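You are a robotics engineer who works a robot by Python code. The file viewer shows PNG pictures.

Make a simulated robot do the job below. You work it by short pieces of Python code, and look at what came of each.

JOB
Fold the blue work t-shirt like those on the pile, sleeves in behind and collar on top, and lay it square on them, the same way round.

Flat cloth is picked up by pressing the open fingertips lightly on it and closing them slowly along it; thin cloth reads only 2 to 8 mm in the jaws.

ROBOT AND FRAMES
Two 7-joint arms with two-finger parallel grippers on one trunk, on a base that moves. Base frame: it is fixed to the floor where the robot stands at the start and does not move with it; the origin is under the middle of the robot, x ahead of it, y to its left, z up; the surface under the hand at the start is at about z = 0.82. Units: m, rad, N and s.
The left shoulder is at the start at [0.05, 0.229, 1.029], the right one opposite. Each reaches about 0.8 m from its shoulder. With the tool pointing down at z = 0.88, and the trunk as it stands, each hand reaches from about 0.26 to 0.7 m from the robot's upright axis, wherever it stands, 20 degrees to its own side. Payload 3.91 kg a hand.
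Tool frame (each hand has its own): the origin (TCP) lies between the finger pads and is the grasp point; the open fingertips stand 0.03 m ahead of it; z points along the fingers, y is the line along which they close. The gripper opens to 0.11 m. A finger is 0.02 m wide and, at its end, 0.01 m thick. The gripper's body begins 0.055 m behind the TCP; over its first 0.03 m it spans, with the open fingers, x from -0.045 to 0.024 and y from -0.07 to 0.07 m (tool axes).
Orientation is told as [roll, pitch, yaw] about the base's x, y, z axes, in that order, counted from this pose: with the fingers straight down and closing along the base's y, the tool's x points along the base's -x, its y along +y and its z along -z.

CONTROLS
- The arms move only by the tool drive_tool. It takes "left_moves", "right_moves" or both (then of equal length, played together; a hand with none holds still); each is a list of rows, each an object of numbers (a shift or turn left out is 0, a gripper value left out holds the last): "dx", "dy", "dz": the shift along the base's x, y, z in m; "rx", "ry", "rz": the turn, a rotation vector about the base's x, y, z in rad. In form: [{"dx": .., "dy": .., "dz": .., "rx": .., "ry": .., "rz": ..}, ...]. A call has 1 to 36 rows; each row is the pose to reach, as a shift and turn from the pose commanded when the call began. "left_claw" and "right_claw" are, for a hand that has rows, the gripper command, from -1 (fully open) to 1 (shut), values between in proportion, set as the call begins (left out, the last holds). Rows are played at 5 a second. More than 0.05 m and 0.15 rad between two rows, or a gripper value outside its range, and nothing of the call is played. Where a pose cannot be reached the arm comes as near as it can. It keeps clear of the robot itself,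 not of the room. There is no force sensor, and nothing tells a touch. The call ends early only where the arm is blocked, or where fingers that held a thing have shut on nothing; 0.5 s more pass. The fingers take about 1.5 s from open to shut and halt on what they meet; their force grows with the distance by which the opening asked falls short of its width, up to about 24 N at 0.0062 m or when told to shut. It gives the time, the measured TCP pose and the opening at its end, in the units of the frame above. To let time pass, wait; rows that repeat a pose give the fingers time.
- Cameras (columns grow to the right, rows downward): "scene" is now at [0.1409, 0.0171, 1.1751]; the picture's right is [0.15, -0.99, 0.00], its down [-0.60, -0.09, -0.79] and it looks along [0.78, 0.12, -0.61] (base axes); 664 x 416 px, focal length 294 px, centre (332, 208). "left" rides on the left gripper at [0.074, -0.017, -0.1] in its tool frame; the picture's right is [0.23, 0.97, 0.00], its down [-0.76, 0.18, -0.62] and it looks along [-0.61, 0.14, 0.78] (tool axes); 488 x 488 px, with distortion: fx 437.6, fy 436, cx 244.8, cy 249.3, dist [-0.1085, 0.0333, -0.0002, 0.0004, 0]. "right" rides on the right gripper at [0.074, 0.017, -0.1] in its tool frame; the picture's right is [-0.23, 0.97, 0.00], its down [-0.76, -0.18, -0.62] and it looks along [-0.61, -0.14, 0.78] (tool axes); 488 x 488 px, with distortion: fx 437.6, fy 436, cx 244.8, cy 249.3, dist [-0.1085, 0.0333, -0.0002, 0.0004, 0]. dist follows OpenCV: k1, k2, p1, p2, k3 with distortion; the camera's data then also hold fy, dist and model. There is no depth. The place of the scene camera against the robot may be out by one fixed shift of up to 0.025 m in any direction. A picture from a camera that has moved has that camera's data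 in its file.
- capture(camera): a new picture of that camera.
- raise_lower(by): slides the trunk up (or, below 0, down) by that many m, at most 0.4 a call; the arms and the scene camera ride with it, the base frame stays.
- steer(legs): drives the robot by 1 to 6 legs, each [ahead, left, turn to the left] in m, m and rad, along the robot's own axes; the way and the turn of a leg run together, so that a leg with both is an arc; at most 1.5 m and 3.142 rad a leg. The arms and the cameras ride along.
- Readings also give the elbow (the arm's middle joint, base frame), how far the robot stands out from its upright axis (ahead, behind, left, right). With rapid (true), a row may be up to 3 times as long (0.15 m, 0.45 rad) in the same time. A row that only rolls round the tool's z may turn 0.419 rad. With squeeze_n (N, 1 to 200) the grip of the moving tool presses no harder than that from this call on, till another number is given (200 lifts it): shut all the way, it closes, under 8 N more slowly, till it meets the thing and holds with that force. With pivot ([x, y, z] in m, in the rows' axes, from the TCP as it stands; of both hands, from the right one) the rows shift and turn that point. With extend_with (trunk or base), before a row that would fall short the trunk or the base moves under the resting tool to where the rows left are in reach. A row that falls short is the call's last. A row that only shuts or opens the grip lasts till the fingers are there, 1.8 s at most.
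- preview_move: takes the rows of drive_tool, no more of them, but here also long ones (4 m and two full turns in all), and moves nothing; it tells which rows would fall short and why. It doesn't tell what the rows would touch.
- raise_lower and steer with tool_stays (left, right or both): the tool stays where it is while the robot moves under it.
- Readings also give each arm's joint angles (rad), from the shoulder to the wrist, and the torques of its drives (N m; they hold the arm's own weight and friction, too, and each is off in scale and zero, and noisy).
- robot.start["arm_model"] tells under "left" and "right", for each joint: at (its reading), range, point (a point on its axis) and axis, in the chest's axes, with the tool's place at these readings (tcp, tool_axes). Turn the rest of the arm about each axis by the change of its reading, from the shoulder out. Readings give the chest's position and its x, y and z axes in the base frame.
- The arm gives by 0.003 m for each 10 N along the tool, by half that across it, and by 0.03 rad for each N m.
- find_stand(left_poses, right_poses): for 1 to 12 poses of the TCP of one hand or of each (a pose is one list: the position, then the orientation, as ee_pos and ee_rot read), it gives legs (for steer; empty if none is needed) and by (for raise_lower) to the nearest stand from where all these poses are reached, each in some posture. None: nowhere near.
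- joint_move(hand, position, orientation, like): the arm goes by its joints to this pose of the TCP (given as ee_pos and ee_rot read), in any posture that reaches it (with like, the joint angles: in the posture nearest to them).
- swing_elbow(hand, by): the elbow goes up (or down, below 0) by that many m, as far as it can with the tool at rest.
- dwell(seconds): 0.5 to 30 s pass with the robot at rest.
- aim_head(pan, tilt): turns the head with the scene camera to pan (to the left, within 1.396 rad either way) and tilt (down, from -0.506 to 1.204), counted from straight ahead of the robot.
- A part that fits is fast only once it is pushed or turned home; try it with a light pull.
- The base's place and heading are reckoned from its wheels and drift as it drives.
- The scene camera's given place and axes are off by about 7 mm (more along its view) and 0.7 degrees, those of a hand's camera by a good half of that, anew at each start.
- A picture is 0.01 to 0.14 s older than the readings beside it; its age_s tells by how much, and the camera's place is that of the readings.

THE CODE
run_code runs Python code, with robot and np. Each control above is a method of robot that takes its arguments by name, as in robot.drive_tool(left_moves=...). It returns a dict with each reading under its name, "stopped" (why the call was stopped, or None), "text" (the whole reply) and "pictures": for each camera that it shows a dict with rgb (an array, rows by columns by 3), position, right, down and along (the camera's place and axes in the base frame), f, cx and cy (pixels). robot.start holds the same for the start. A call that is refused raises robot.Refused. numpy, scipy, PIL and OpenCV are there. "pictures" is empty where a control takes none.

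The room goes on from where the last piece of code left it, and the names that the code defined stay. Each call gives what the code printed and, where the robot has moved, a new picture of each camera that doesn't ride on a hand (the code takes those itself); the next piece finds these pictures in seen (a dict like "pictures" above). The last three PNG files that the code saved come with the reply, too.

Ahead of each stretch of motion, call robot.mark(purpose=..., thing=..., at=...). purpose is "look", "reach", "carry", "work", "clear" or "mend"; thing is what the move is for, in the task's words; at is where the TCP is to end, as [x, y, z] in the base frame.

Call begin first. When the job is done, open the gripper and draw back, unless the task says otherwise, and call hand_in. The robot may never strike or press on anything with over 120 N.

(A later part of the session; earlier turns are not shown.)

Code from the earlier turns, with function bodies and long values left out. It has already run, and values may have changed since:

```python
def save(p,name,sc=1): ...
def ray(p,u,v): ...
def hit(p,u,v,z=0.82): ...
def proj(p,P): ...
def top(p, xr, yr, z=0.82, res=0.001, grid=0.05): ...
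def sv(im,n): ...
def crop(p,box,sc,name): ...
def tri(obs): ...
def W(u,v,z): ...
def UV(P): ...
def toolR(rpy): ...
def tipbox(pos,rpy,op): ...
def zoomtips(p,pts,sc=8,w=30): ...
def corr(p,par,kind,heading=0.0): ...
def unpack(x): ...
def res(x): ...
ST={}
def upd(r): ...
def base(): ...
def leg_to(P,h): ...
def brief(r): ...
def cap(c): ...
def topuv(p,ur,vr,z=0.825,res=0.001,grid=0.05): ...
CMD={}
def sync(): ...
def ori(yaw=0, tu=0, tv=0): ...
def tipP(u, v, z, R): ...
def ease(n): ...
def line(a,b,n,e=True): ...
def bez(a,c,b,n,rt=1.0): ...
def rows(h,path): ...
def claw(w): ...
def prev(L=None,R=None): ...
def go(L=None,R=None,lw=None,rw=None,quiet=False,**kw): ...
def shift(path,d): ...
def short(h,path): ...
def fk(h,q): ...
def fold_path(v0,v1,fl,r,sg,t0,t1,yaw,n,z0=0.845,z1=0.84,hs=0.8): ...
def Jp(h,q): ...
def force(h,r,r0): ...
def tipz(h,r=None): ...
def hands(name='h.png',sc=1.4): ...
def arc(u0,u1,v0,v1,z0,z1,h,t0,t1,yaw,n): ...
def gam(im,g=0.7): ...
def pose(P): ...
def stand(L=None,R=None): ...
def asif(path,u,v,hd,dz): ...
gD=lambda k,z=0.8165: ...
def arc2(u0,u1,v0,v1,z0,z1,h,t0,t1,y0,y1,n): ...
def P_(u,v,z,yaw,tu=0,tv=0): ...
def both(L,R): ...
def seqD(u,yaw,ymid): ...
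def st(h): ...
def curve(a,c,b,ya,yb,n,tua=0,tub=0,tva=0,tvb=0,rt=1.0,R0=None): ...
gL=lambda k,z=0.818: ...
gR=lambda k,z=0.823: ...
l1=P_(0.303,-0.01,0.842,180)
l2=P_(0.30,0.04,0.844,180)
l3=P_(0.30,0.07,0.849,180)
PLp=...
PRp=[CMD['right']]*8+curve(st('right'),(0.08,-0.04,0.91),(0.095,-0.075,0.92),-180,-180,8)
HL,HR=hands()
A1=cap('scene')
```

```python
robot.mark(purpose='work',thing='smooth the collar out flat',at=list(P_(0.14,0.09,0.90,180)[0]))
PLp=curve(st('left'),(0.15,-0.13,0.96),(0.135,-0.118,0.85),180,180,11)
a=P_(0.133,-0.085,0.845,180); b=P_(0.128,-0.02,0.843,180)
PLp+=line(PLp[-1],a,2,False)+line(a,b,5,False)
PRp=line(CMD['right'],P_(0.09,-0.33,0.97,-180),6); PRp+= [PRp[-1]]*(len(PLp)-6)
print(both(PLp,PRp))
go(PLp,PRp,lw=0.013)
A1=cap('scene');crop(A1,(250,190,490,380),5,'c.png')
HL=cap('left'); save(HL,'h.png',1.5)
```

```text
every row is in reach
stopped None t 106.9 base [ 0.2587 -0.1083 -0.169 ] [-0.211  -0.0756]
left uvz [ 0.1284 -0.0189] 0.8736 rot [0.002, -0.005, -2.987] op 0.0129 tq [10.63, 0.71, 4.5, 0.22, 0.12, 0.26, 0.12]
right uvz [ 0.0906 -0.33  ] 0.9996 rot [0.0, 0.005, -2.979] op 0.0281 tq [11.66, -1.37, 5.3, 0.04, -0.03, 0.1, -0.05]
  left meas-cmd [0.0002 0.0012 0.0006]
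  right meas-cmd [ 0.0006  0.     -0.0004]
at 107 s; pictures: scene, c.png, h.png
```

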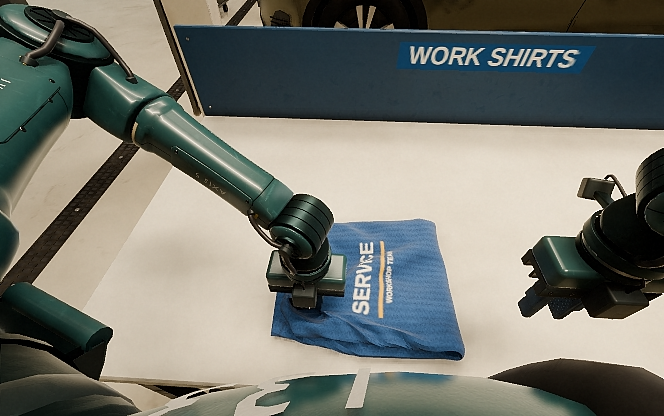

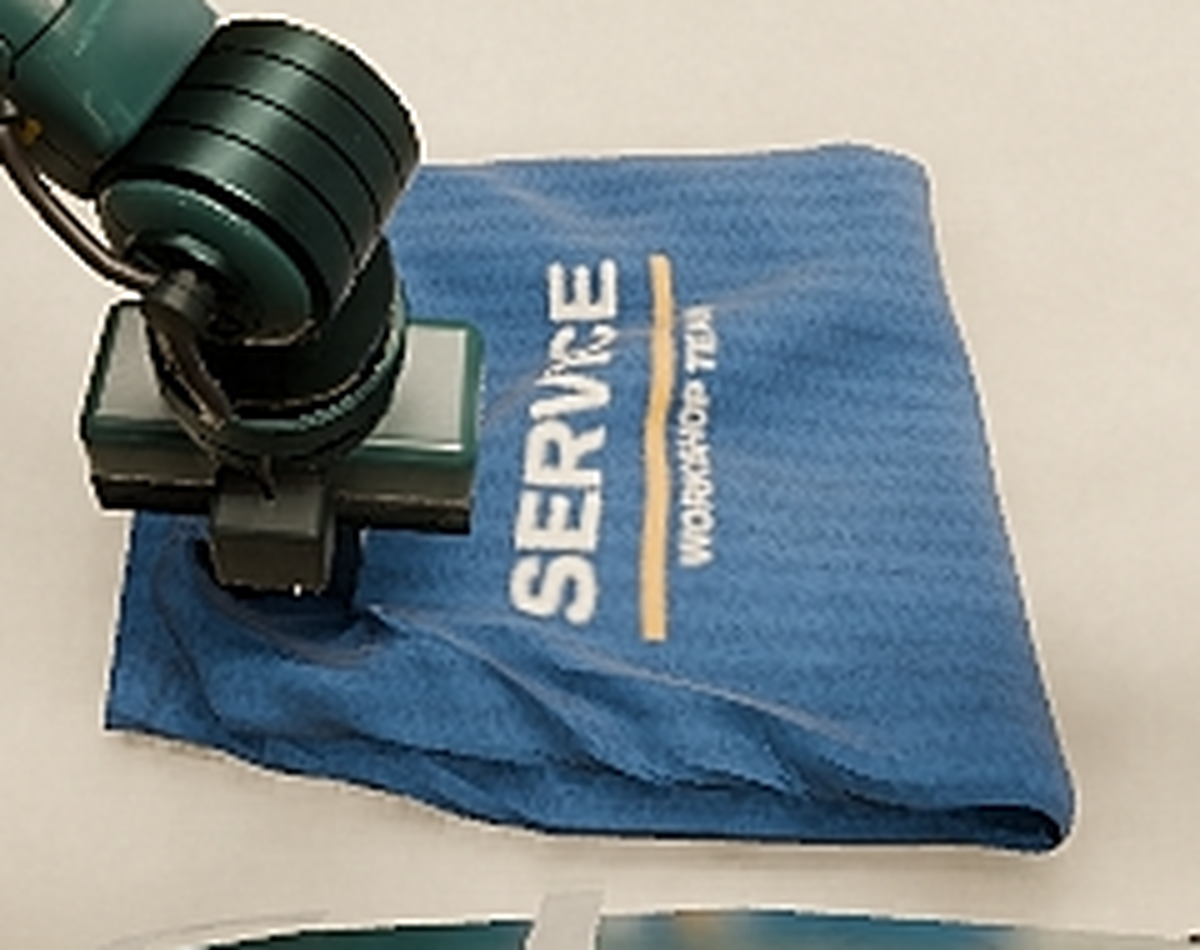

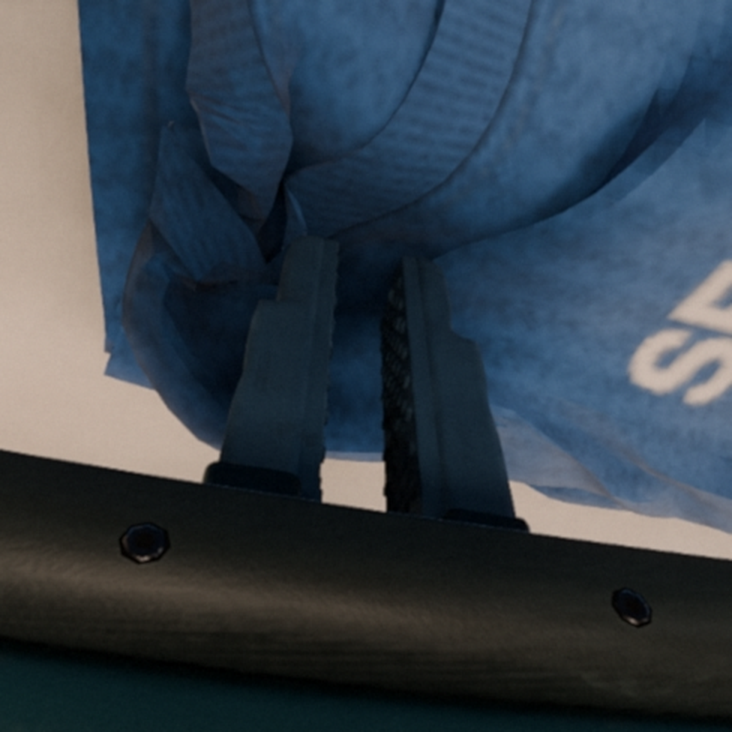

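```python
a=P_(0.128,-0.014,0.853,180); b=P_(0.128,0.03,0.856,180); c=P_(0.13,0.075,0.858,180)
PLp=line(CMD['left'],a,2,False)+line(a,b,4,False)+line(b,c,3,False)+curve((0.13,0.075,0.858),(0.135,0.12,0.865),(0.24,0.12,0.96),180,180,6)
go(PLp,None)
A1=cap('scene');crop(A1,(250,190,490,380),6,'c.png')
sv(topuv(A1,(0.0,0.4),(-0.35,0.15),z=0.84,res=0.0005,grid=0.02),'t0.png')
HL=cap('left'); save(HL,'h.png',1.5)
```

```text
stopped None t 111.4 base [ 0.2587 -0.1083 -0.169 ] [-0.211  -0.0756]
left uvz [0.2406 0.12  ] 0.99 rot [0.002, -0.005, -2.985] op 0.0129 tq [7.67, -0.9, 5.61, -1.55, -0.04, 0.06, 0.24]
right uvz [ 0.0902 -0.3296] 1.0002 rot [0.0, 0.005, -2.979] op 0.0281 tq [11.37, -0.94, 5.29, 0.16, -0.1, 0.06, -0.04]
  left meas-cmd [0.0006 0.0001 0.    ]
  right meas-cmd [0.0002 0.0004 0.0002]
at 111 s; pictures: scene, c.png, t0.png, h.png
```

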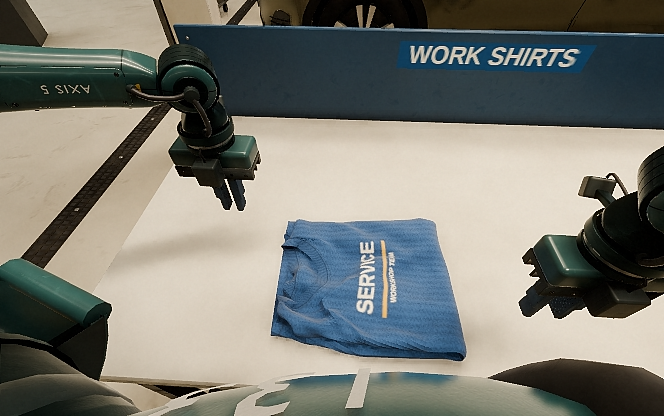

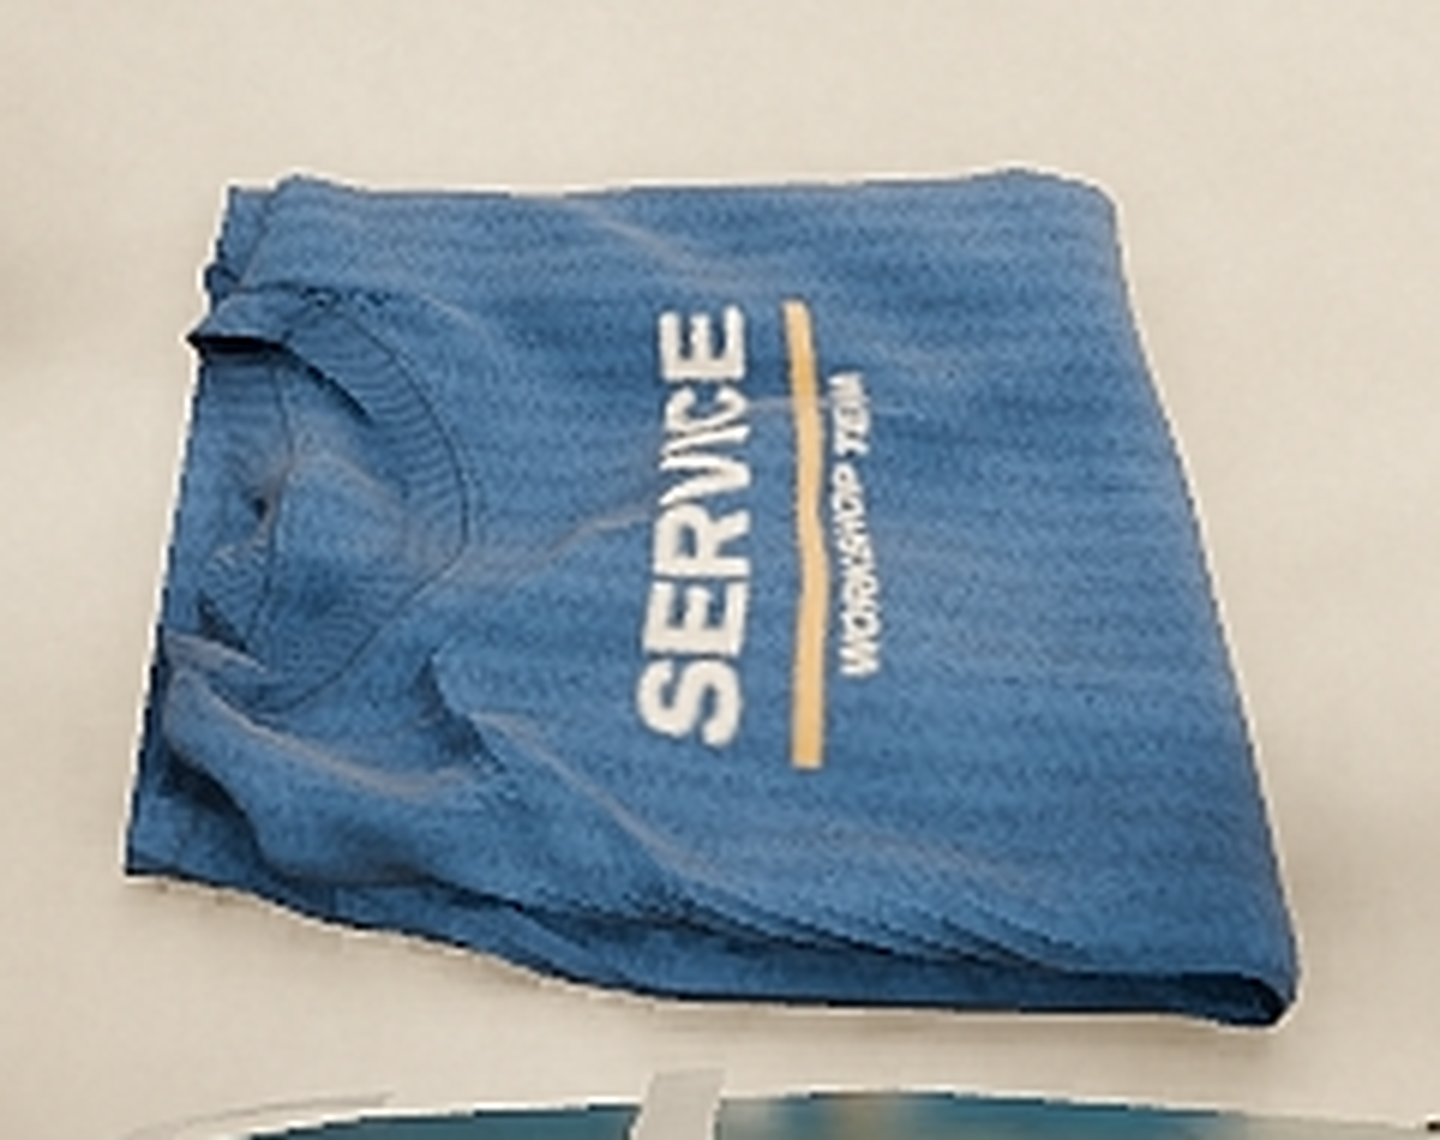

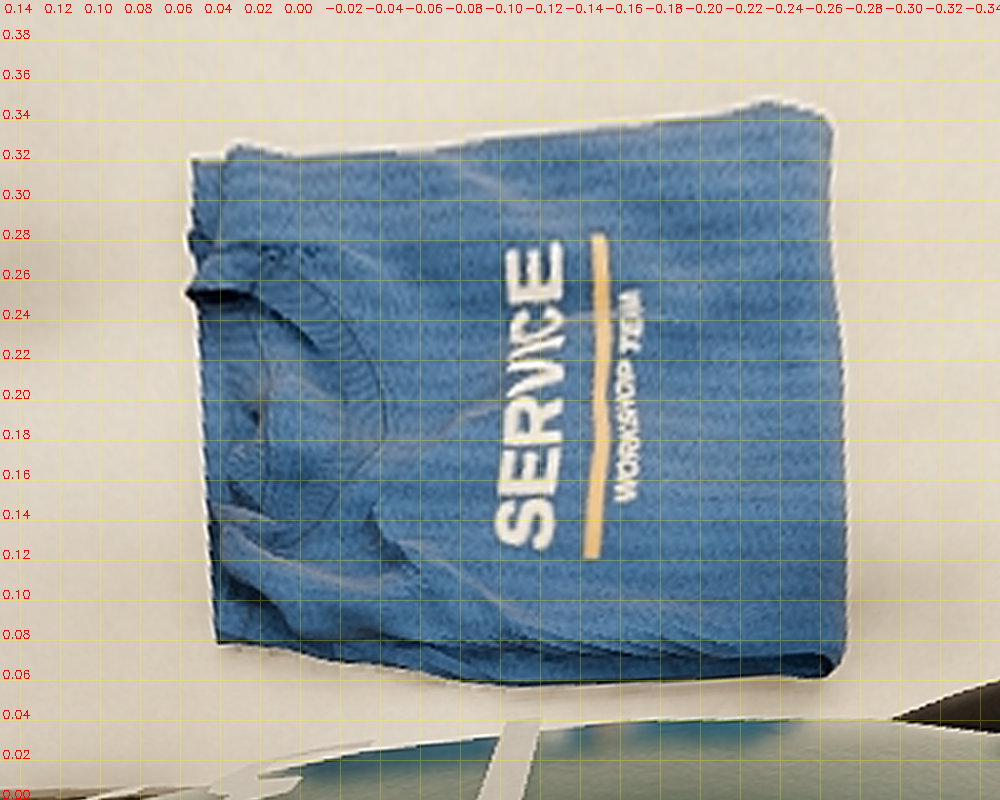

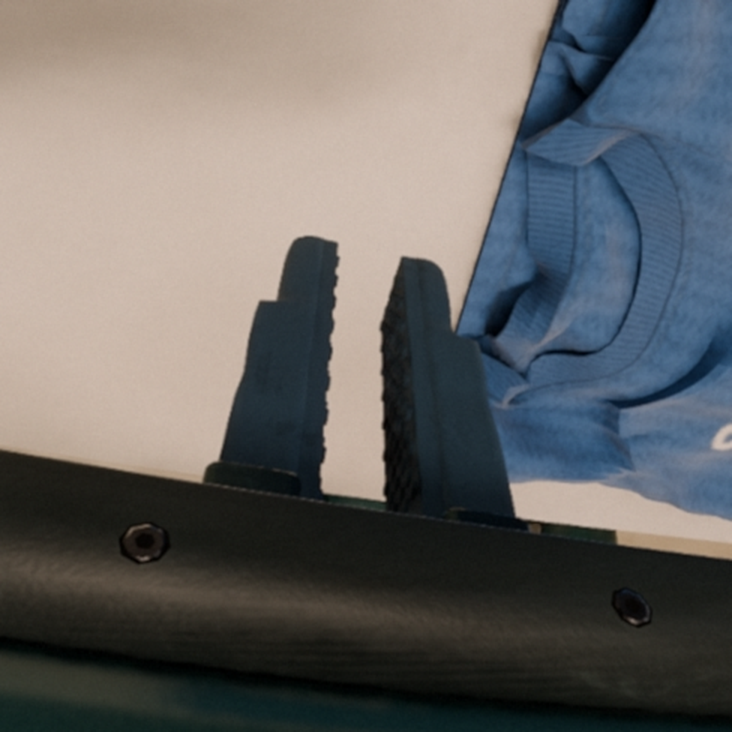

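```python
def sc(x,y): return (A1,250+x/6-0.5,190+y/6-0.5)
def hl(x,y): return (HL,x/1.5-0.2,y/1.5-0.2)
for n,o_ in dict(farneck=[sc(190,340),hl(526,148)],seam=[sc(320,300),hl(640,133)],frontneck=[sc(468,520),hl(683,255)],nearneck=[sc(165,632),hl(482,340)],S=[sc(640,705),hl(712,440)]).items():
    X,e=tri(o_); print(n,UV(X),X[2],e)
sv(topuv(HL,(0.03,0.35),(-0.12,0.12),z=0.84,res=0.0004,grid=0.02),'t1.png')
a=[P_(0.30,-0.005,0.836,180),P_(0.302,0.03,0.836,180),P_(0.295,-0.01,0.86,180),P_(0.295,-0.01,0.826,180)]
b=[P_(0.105,-0.02,0.842,-180),P_(0.085,0.02,0.84,-180),P_(0.105,-0.015,0.86,-180),P_(0.105,-0.015,0.83,-180)]
print(both(a,b))
```

```text
farneck [0.2464 0.0564] 0.8474013485214705 [array([-1.1,  0.6]), array([ 4.4, -1.1])]
seam [0.2635 0.016 ] 0.8485637160551832 [array([-1.6,  1.1]), array([ 7.4, -1.8])]
frontneck [ 0.2056 -0.0425] 0.8159697884930417 [array([ 0.3, -0.2]), array([-1.2,  0.2])]
nearneck [0.1501 0.0436] 0.8378447024298012 [array([ 0.7, -0.3]), array([-2. ,  0.4])]
S [ 0.1281 -0.0944] 0.8522157359972377 [array([-1.6,  1.3]), array([ 4.8, -0.4])]
every row is in reach
at 111 s; pictures: scene, t1.png
```

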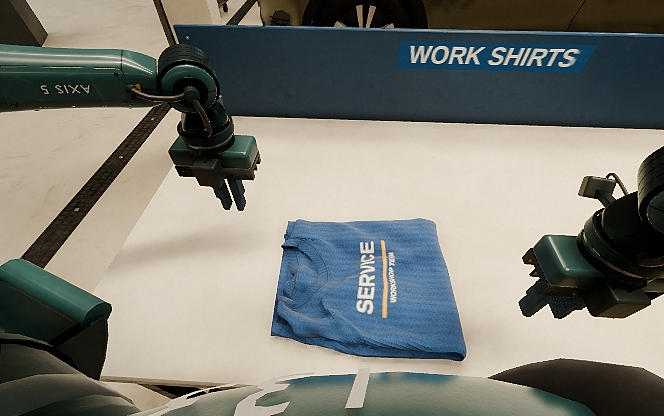

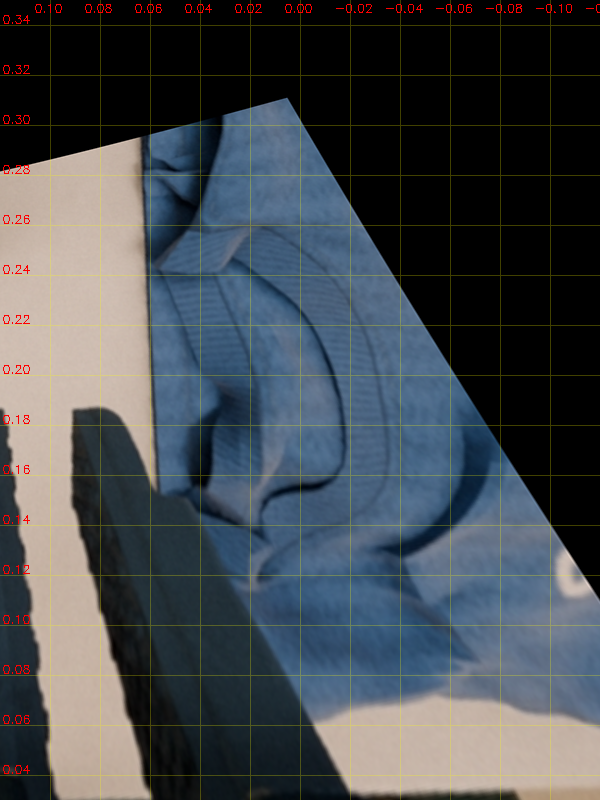

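```python
l0=(0.297,-0.012,0.837); l1=(0.30,0.028,0.835); r0=(0.103,-0.018,0.841); r1=(0.080,0.026,0.838)
PLp=curve(st('left'),(0.297,-0.012,0.93),l0,180,180,11)+line(P_(*l0,180),P_(*l1,180),6)
PRp=curve(st('right'),(0.103,-0.03,0.97),r0,-180,-180,11)+line(P_(*r0,-180),P_(*r1,-180),6)
t=both(PLp,PRp); print(t)
if t.startswith('every'):
    robot.mark(purpose='work',thing='ease the shoulders out over the hem',at=list(PLp[-1][0]))
    go(PLp,PRp,lw=0.013,rw=0.013)
    HL,HR=hands()
    A1=cap('scene');sv(topuv(A1,(0.0,0.4),(-0.35,0.15),z=0.84,res=0.0005,grid=0.02),'t0.png')
    sv(np.hstack([topuv(HL,(0.15,0.4),(-0.12,0.13),z=0.838,res=0.0004,grid=0.02),topuv(HR,(0.0,0.25),(-0.12,0.13),z=0.842,res=0.0004,grid=0.02)]),'t1.png')
```

```text
every row is in reach
stopped None t 115.2 base [ 0.2587 -0.1083 -0.169 ] [-0.211  -0.0756]
left uvz [0.3004 0.0289] 0.8651 rot [0.0, -0.003, -2.987] op 0.0129 tq [13.15, 1.54, 6.01, -0.82, 0.0, 0.17, 0.17]
right uvz [0.0809 0.0257] 0.8678 rot [0.005, 0.0, -2.981] op 0.0131 tq [9.32, -4.13, 5.28, 1.77, -0.1, -0.09, -0.01]
  left meas-cmd [0.0003 0.001  0.0001]
  right meas-cmd [ 0.001  -0.0001 -0.0002]
at 118 s; pictures: scene, h.png, t0.png, t1.png
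```

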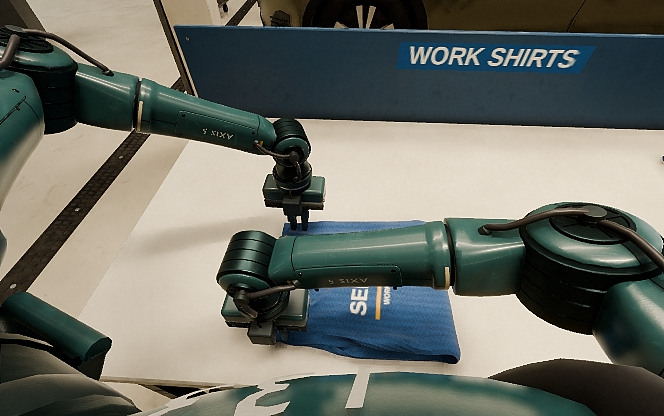

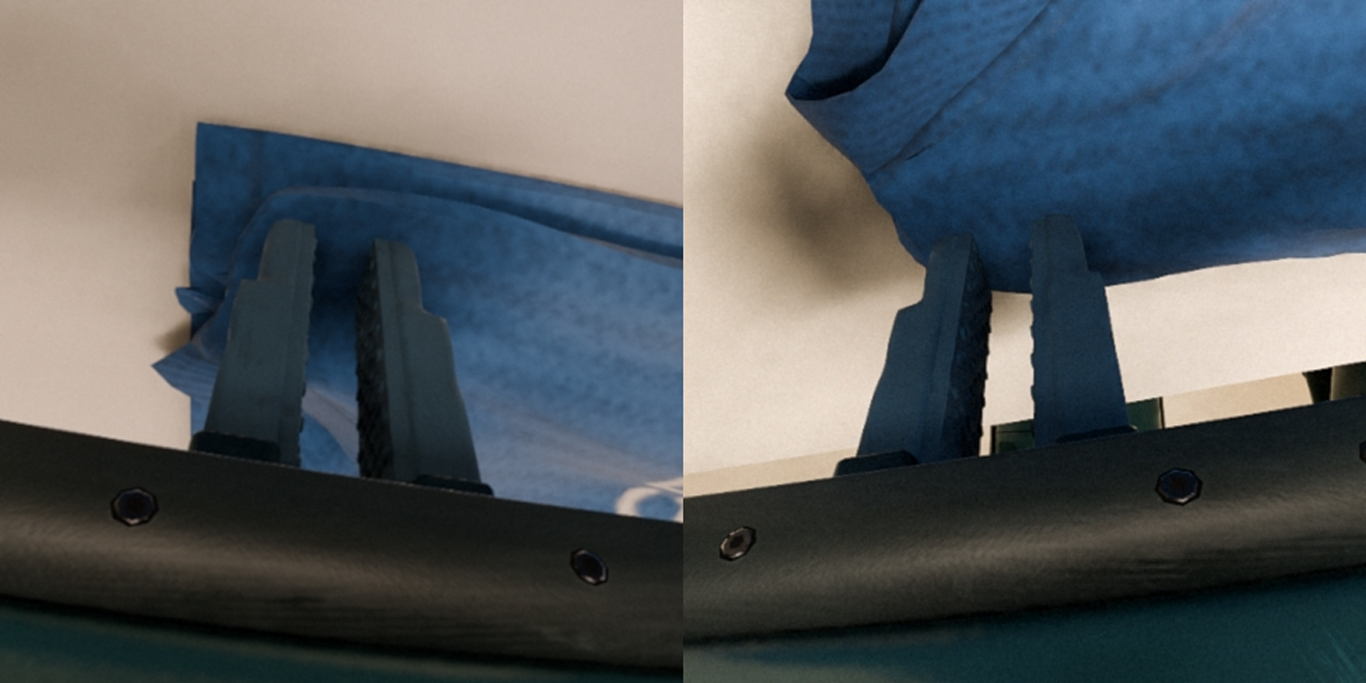

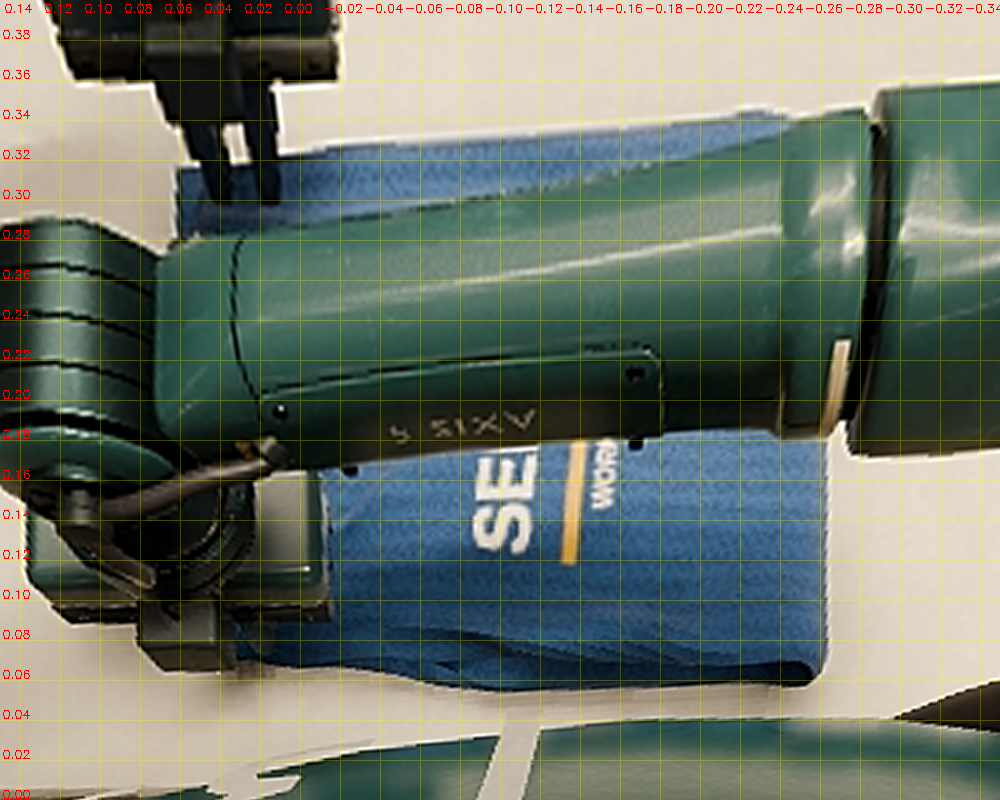

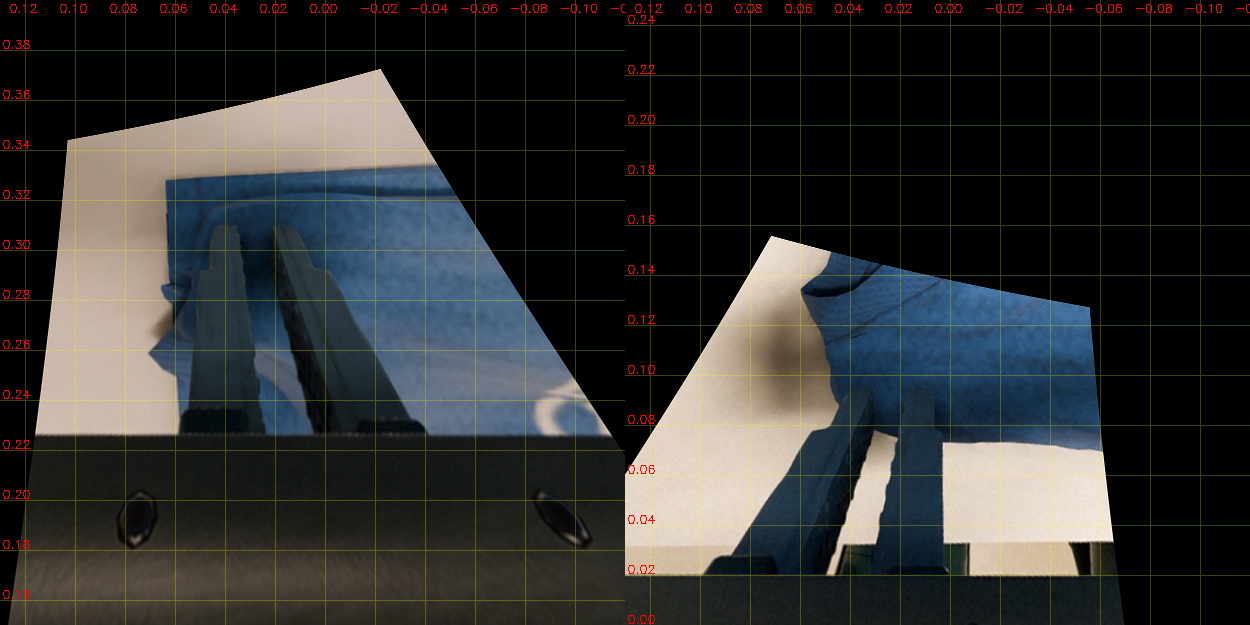

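```python
gL=lambda k,z=0.8215,tv=-1.2:P_(0.293,-0.016+k,z,180,tv=tv); gR=lambda k,z=0.8265,tv=-1.2:P_(0.104,-0.020+k,z,-180,tv=tv)
robot.mark(purpose='reach',thing='collar end of the folded t-shirt',at=list(gL(0)[0]))
upL=P_(0.30,0.028,0.86,180); upR=P_(0.081,0.026,0.863,-180)
go(line(CMD['left'],upL,2),line(CMD['right'],upR,2),quiet=True)
go(line(upL,gL(0,0.86),4),line(upR,gR(0,0.864),4),lw=0.072,rw=0.072,quiet=True)
ref=dict(ST); hands('h1.png')
r=go(line(CMD['left'],gL(0,0.8235),5),line(CMD['right'],gR(0,0.8285),5))
for h in('left','right'): print(h,force(h,r,ref),tipz(h))
HL,HR=hands()
```

```text
stopped None t 121.3 base [ 0.2586 -0.1083 -0.169 ] [-0.2111 -0.0756]
left uvz [ 0.2933 -0.0151] 0.857 rot [0.014, -0.002, -2.985] op 0.0714 tq [10.64, 0.73, 3.78, -1.79, -0.13, -0.27, 0.14]
right uvz [ 0.1046 -0.0191] 0.8612 rot [0.018, 0.003, -2.979] op 0.0716 tq [8.42, -3.25, 3.54, 0.87, -0.13, -0.14, -0.04]
  left meas-cmd [0.0003 0.0003 0.0035]
  right meas-cmd [0.0005 0.0004 0.0027]
left [-2.0441  1.1158  9.4687] 0.8270029999460804
right [ 1.0225 -3.1774 10.3622] 0.8312049948468108
at 121 s; pictures: scene, h1.png, h.png
```

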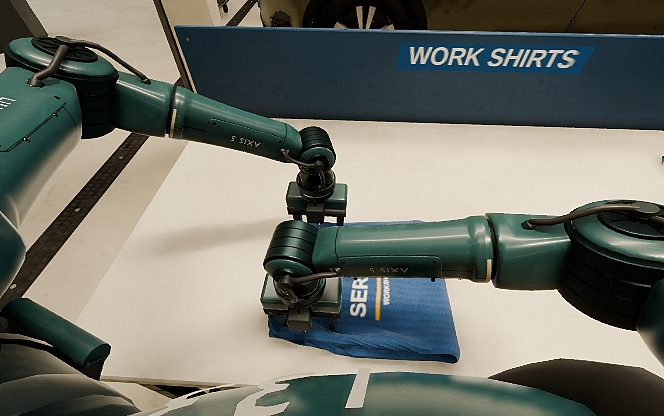

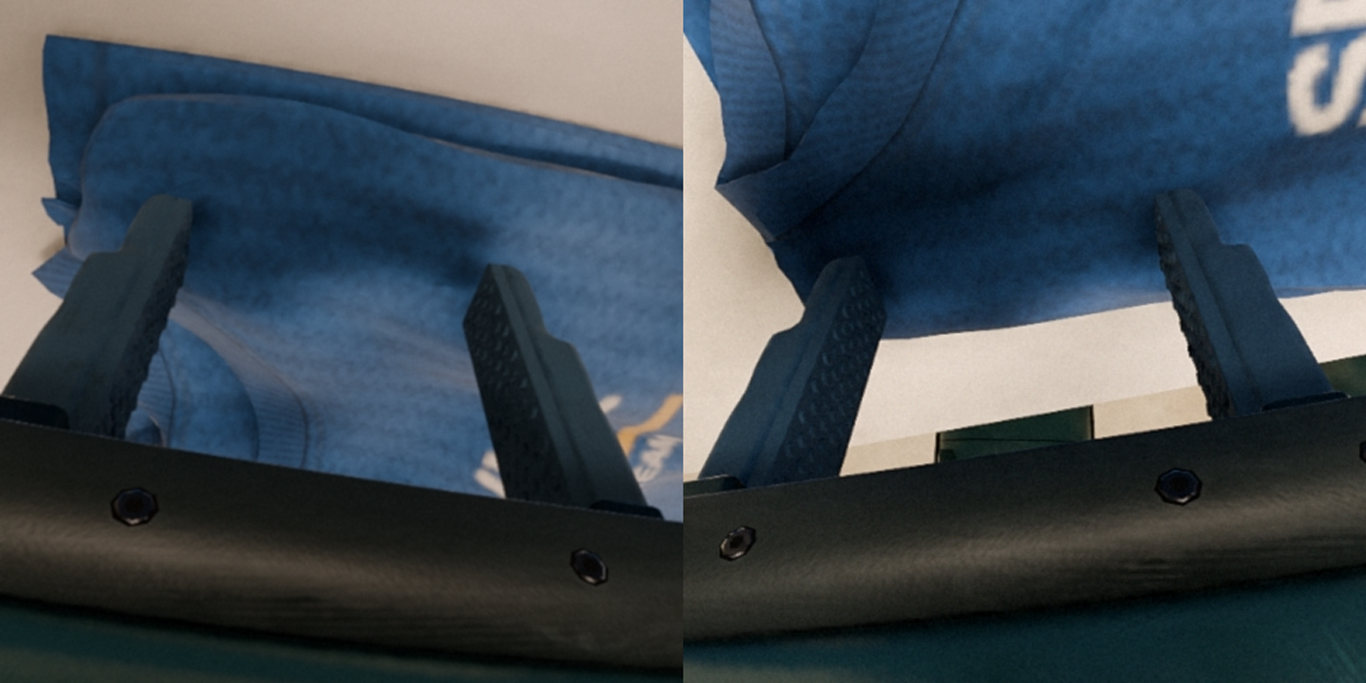

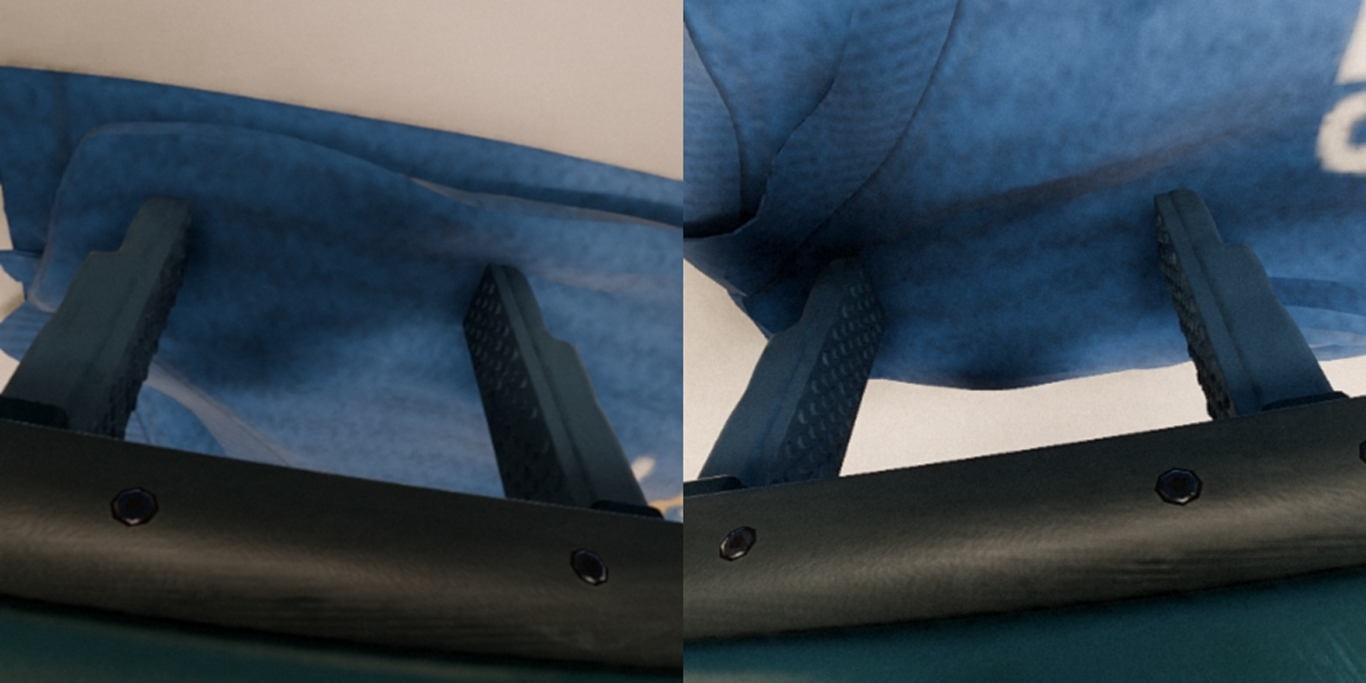

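```python
robot.mark(purpose='work',thing='pinch the collar end of the folded t-shirt',at=list(gL(-0.028)[0]))
go([gL(0,0.8228,-0.2)],[gR(0,0.8280,-0.9)],quiet=True); print(ST['left_ee_rot'],ST['right_ee_rot'],tipz('left'),tipz('right'))
go(line(CMD['left'],gL(-0.011,0.8228,-0.2),2,False),line(CMD['right'],gR(-0.011,0.828,-0.9),2,False),lw=0.05,rw=0.05)
HL,HR=hands()
```

```text
[0.0, -0.003, -2.986] [0.019, 0.003, -2.979] 0.8267001349998988 0.8309055498126328
stopped None t 122.9 base [ 0.2587 -0.1082 -0.169 ] [-0.211  -0.0755]
left uvz [ 0.2939 -0.0259] 0.8567 rot [-0.002, 0.0, -2.979] op 0.0486 tq [10.24, 0.16, 3.5, -0.77, 0.02, -0.49, 0.2]
right uvz [ 0.1039 -0.0275] 0.8616 rot [0.014, 0.007, -2.977] op 0.0502 tq [8.97, -0.97, 2.55, 1.0, -0.13, 0.45, -0.05]
  left meas-cmd [0.0008 0.0012 0.0039]
  right meas-cmd [-0.0005  0.003   0.0036]
at 123 s; pictures: scene, h.png
```

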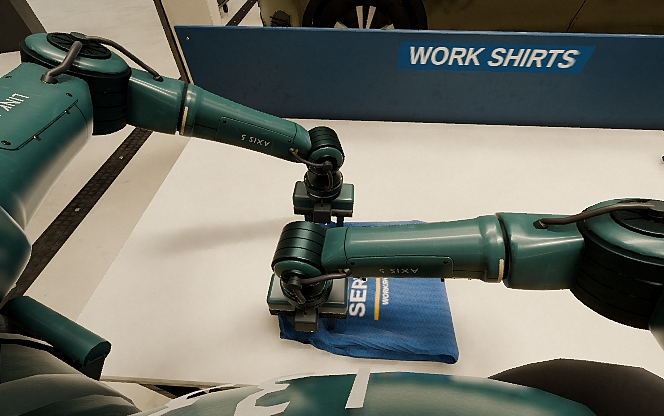

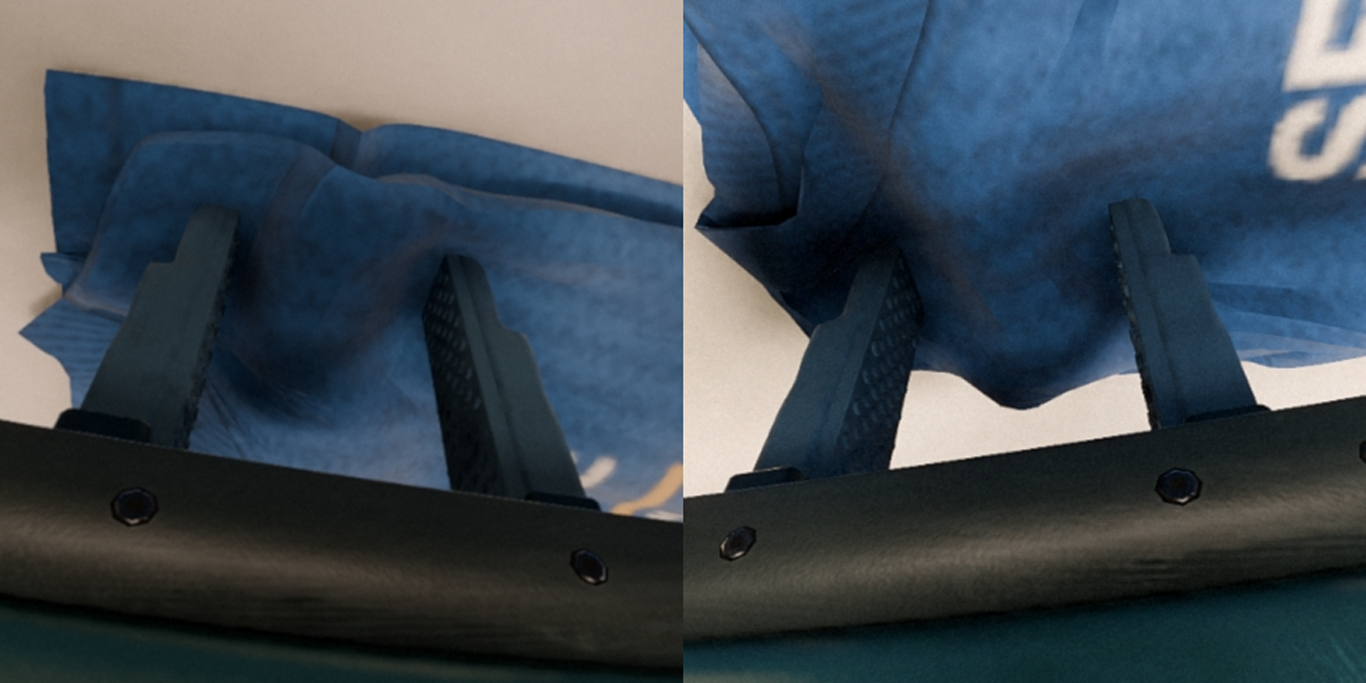

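```python
go(line(CMD['left'],gL(-0.020,0.8228,-0.2),2,False),line(CMD['right'],gR(-0.020,0.828,-0.9),2,False),lw=0.032,rw=0.032,quiet=True)
hands('h1.png')
go(line(CMD['left'],gL(-0.027,0.8228,-0.2),2,False)+[gL(-0.027,0.8228,-0.2)],line(CMD['right'],gR(-0.027,0.828,-0.9),2,False)+[gR(-0.027,0.828,-0.9)],lw=0,rw=0)
HL,HR=hands()
```

```text
left meas-cmd [0.0008 0.0006 0.0044]
  right meas-cmd [-0.0006  0.0031  0.0035]
stopped None t 125.6 base [ 0.2587 -0.1083 -0.169 ] [-0.211  -0.0756]
left uvz [ 0.2942 -0.0428] 0.8582 rot [0.002, 0.0, -2.985] op 0.012 tq [8.72, 0.52, 3.27, -2.1, -0.07, -0.37, 0.04]
right uvz [ 0.1036 -0.0438] 0.8625 rot [0.014, 0.007, -2.985] op 0.0131 tq [8.41, -1.59, 2.39, 0.57, -0.08, 0.48, -0.04]
  left meas-cmd [0.0012 0.0003 0.0054]
  right meas-cmd [-0.0009  0.0027  0.0045]
at 127 s; pictures: scene, h1.png, h.png
```

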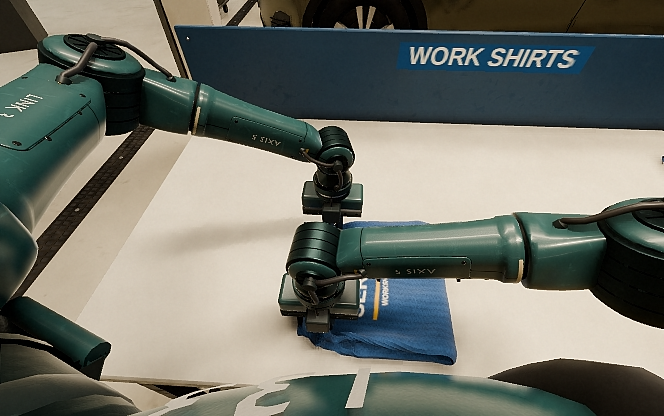

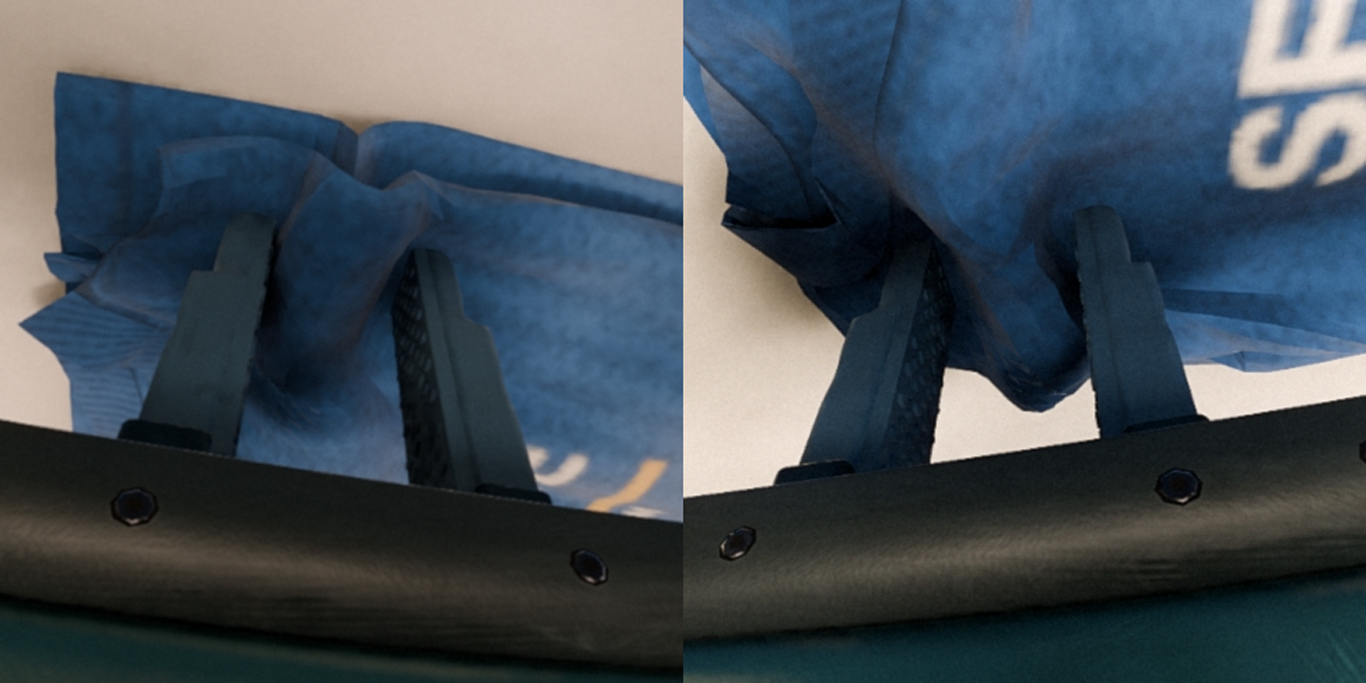

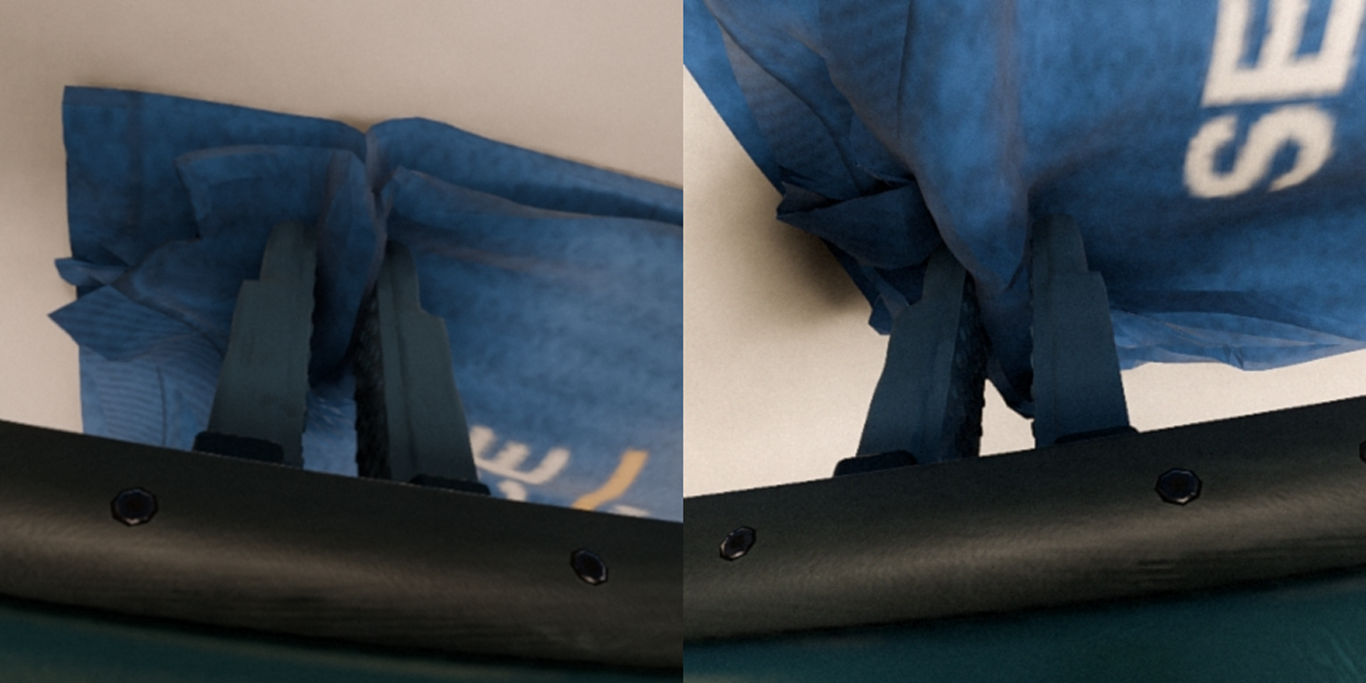

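```python
robot.mark(purpose='carry',thing='folded t-shirt to the pile',at=list(P_(0.294,-0.07,0.91,180)[0]))
A1=cap('scene'); sv(topuv(A1,(0.0,0.4),(-0.35,0.15),z=0.84,res=0.0005,grid=0.02),'t0.png')
PLp=line(CMD['left'],P_(0.294,-0.065,0.905,180),7); PRp=line(CMD['right'],P_(0.103,-0.068,0.91,-180),7)
go(PLp,PRp)
HL,HR=hands()
A1=cap('scene'); crop(A1,(250,170,490,380),5,'c.png')
```

```text
stopped None t 129.1 base [ 0.2587 -0.1083 -0.169 ] [-0.211  -0.0756]
left uvz [ 0.2949 -0.0648] 0.9355 rot [0.004, -0.001, -2.983] op 0.0114 tq [14.31, 0.39, 6.5, -1.66, -0.05, 0.1, 0.12]
right uvz [ 0.1034 -0.0671] 0.9406 rot [0.003, 0.0, -2.984] op 0.0129 tq [11.45, -2.09, 5.78, 0.95, -0.06, 0.13, -0.06]
  left meas-cmd [0.0009 0.0003 0.0005]
  right meas-cmd [0.0003 0.0009 0.0006]
at 130 s; pictures: scene, t0.png, h.png, c.png
```

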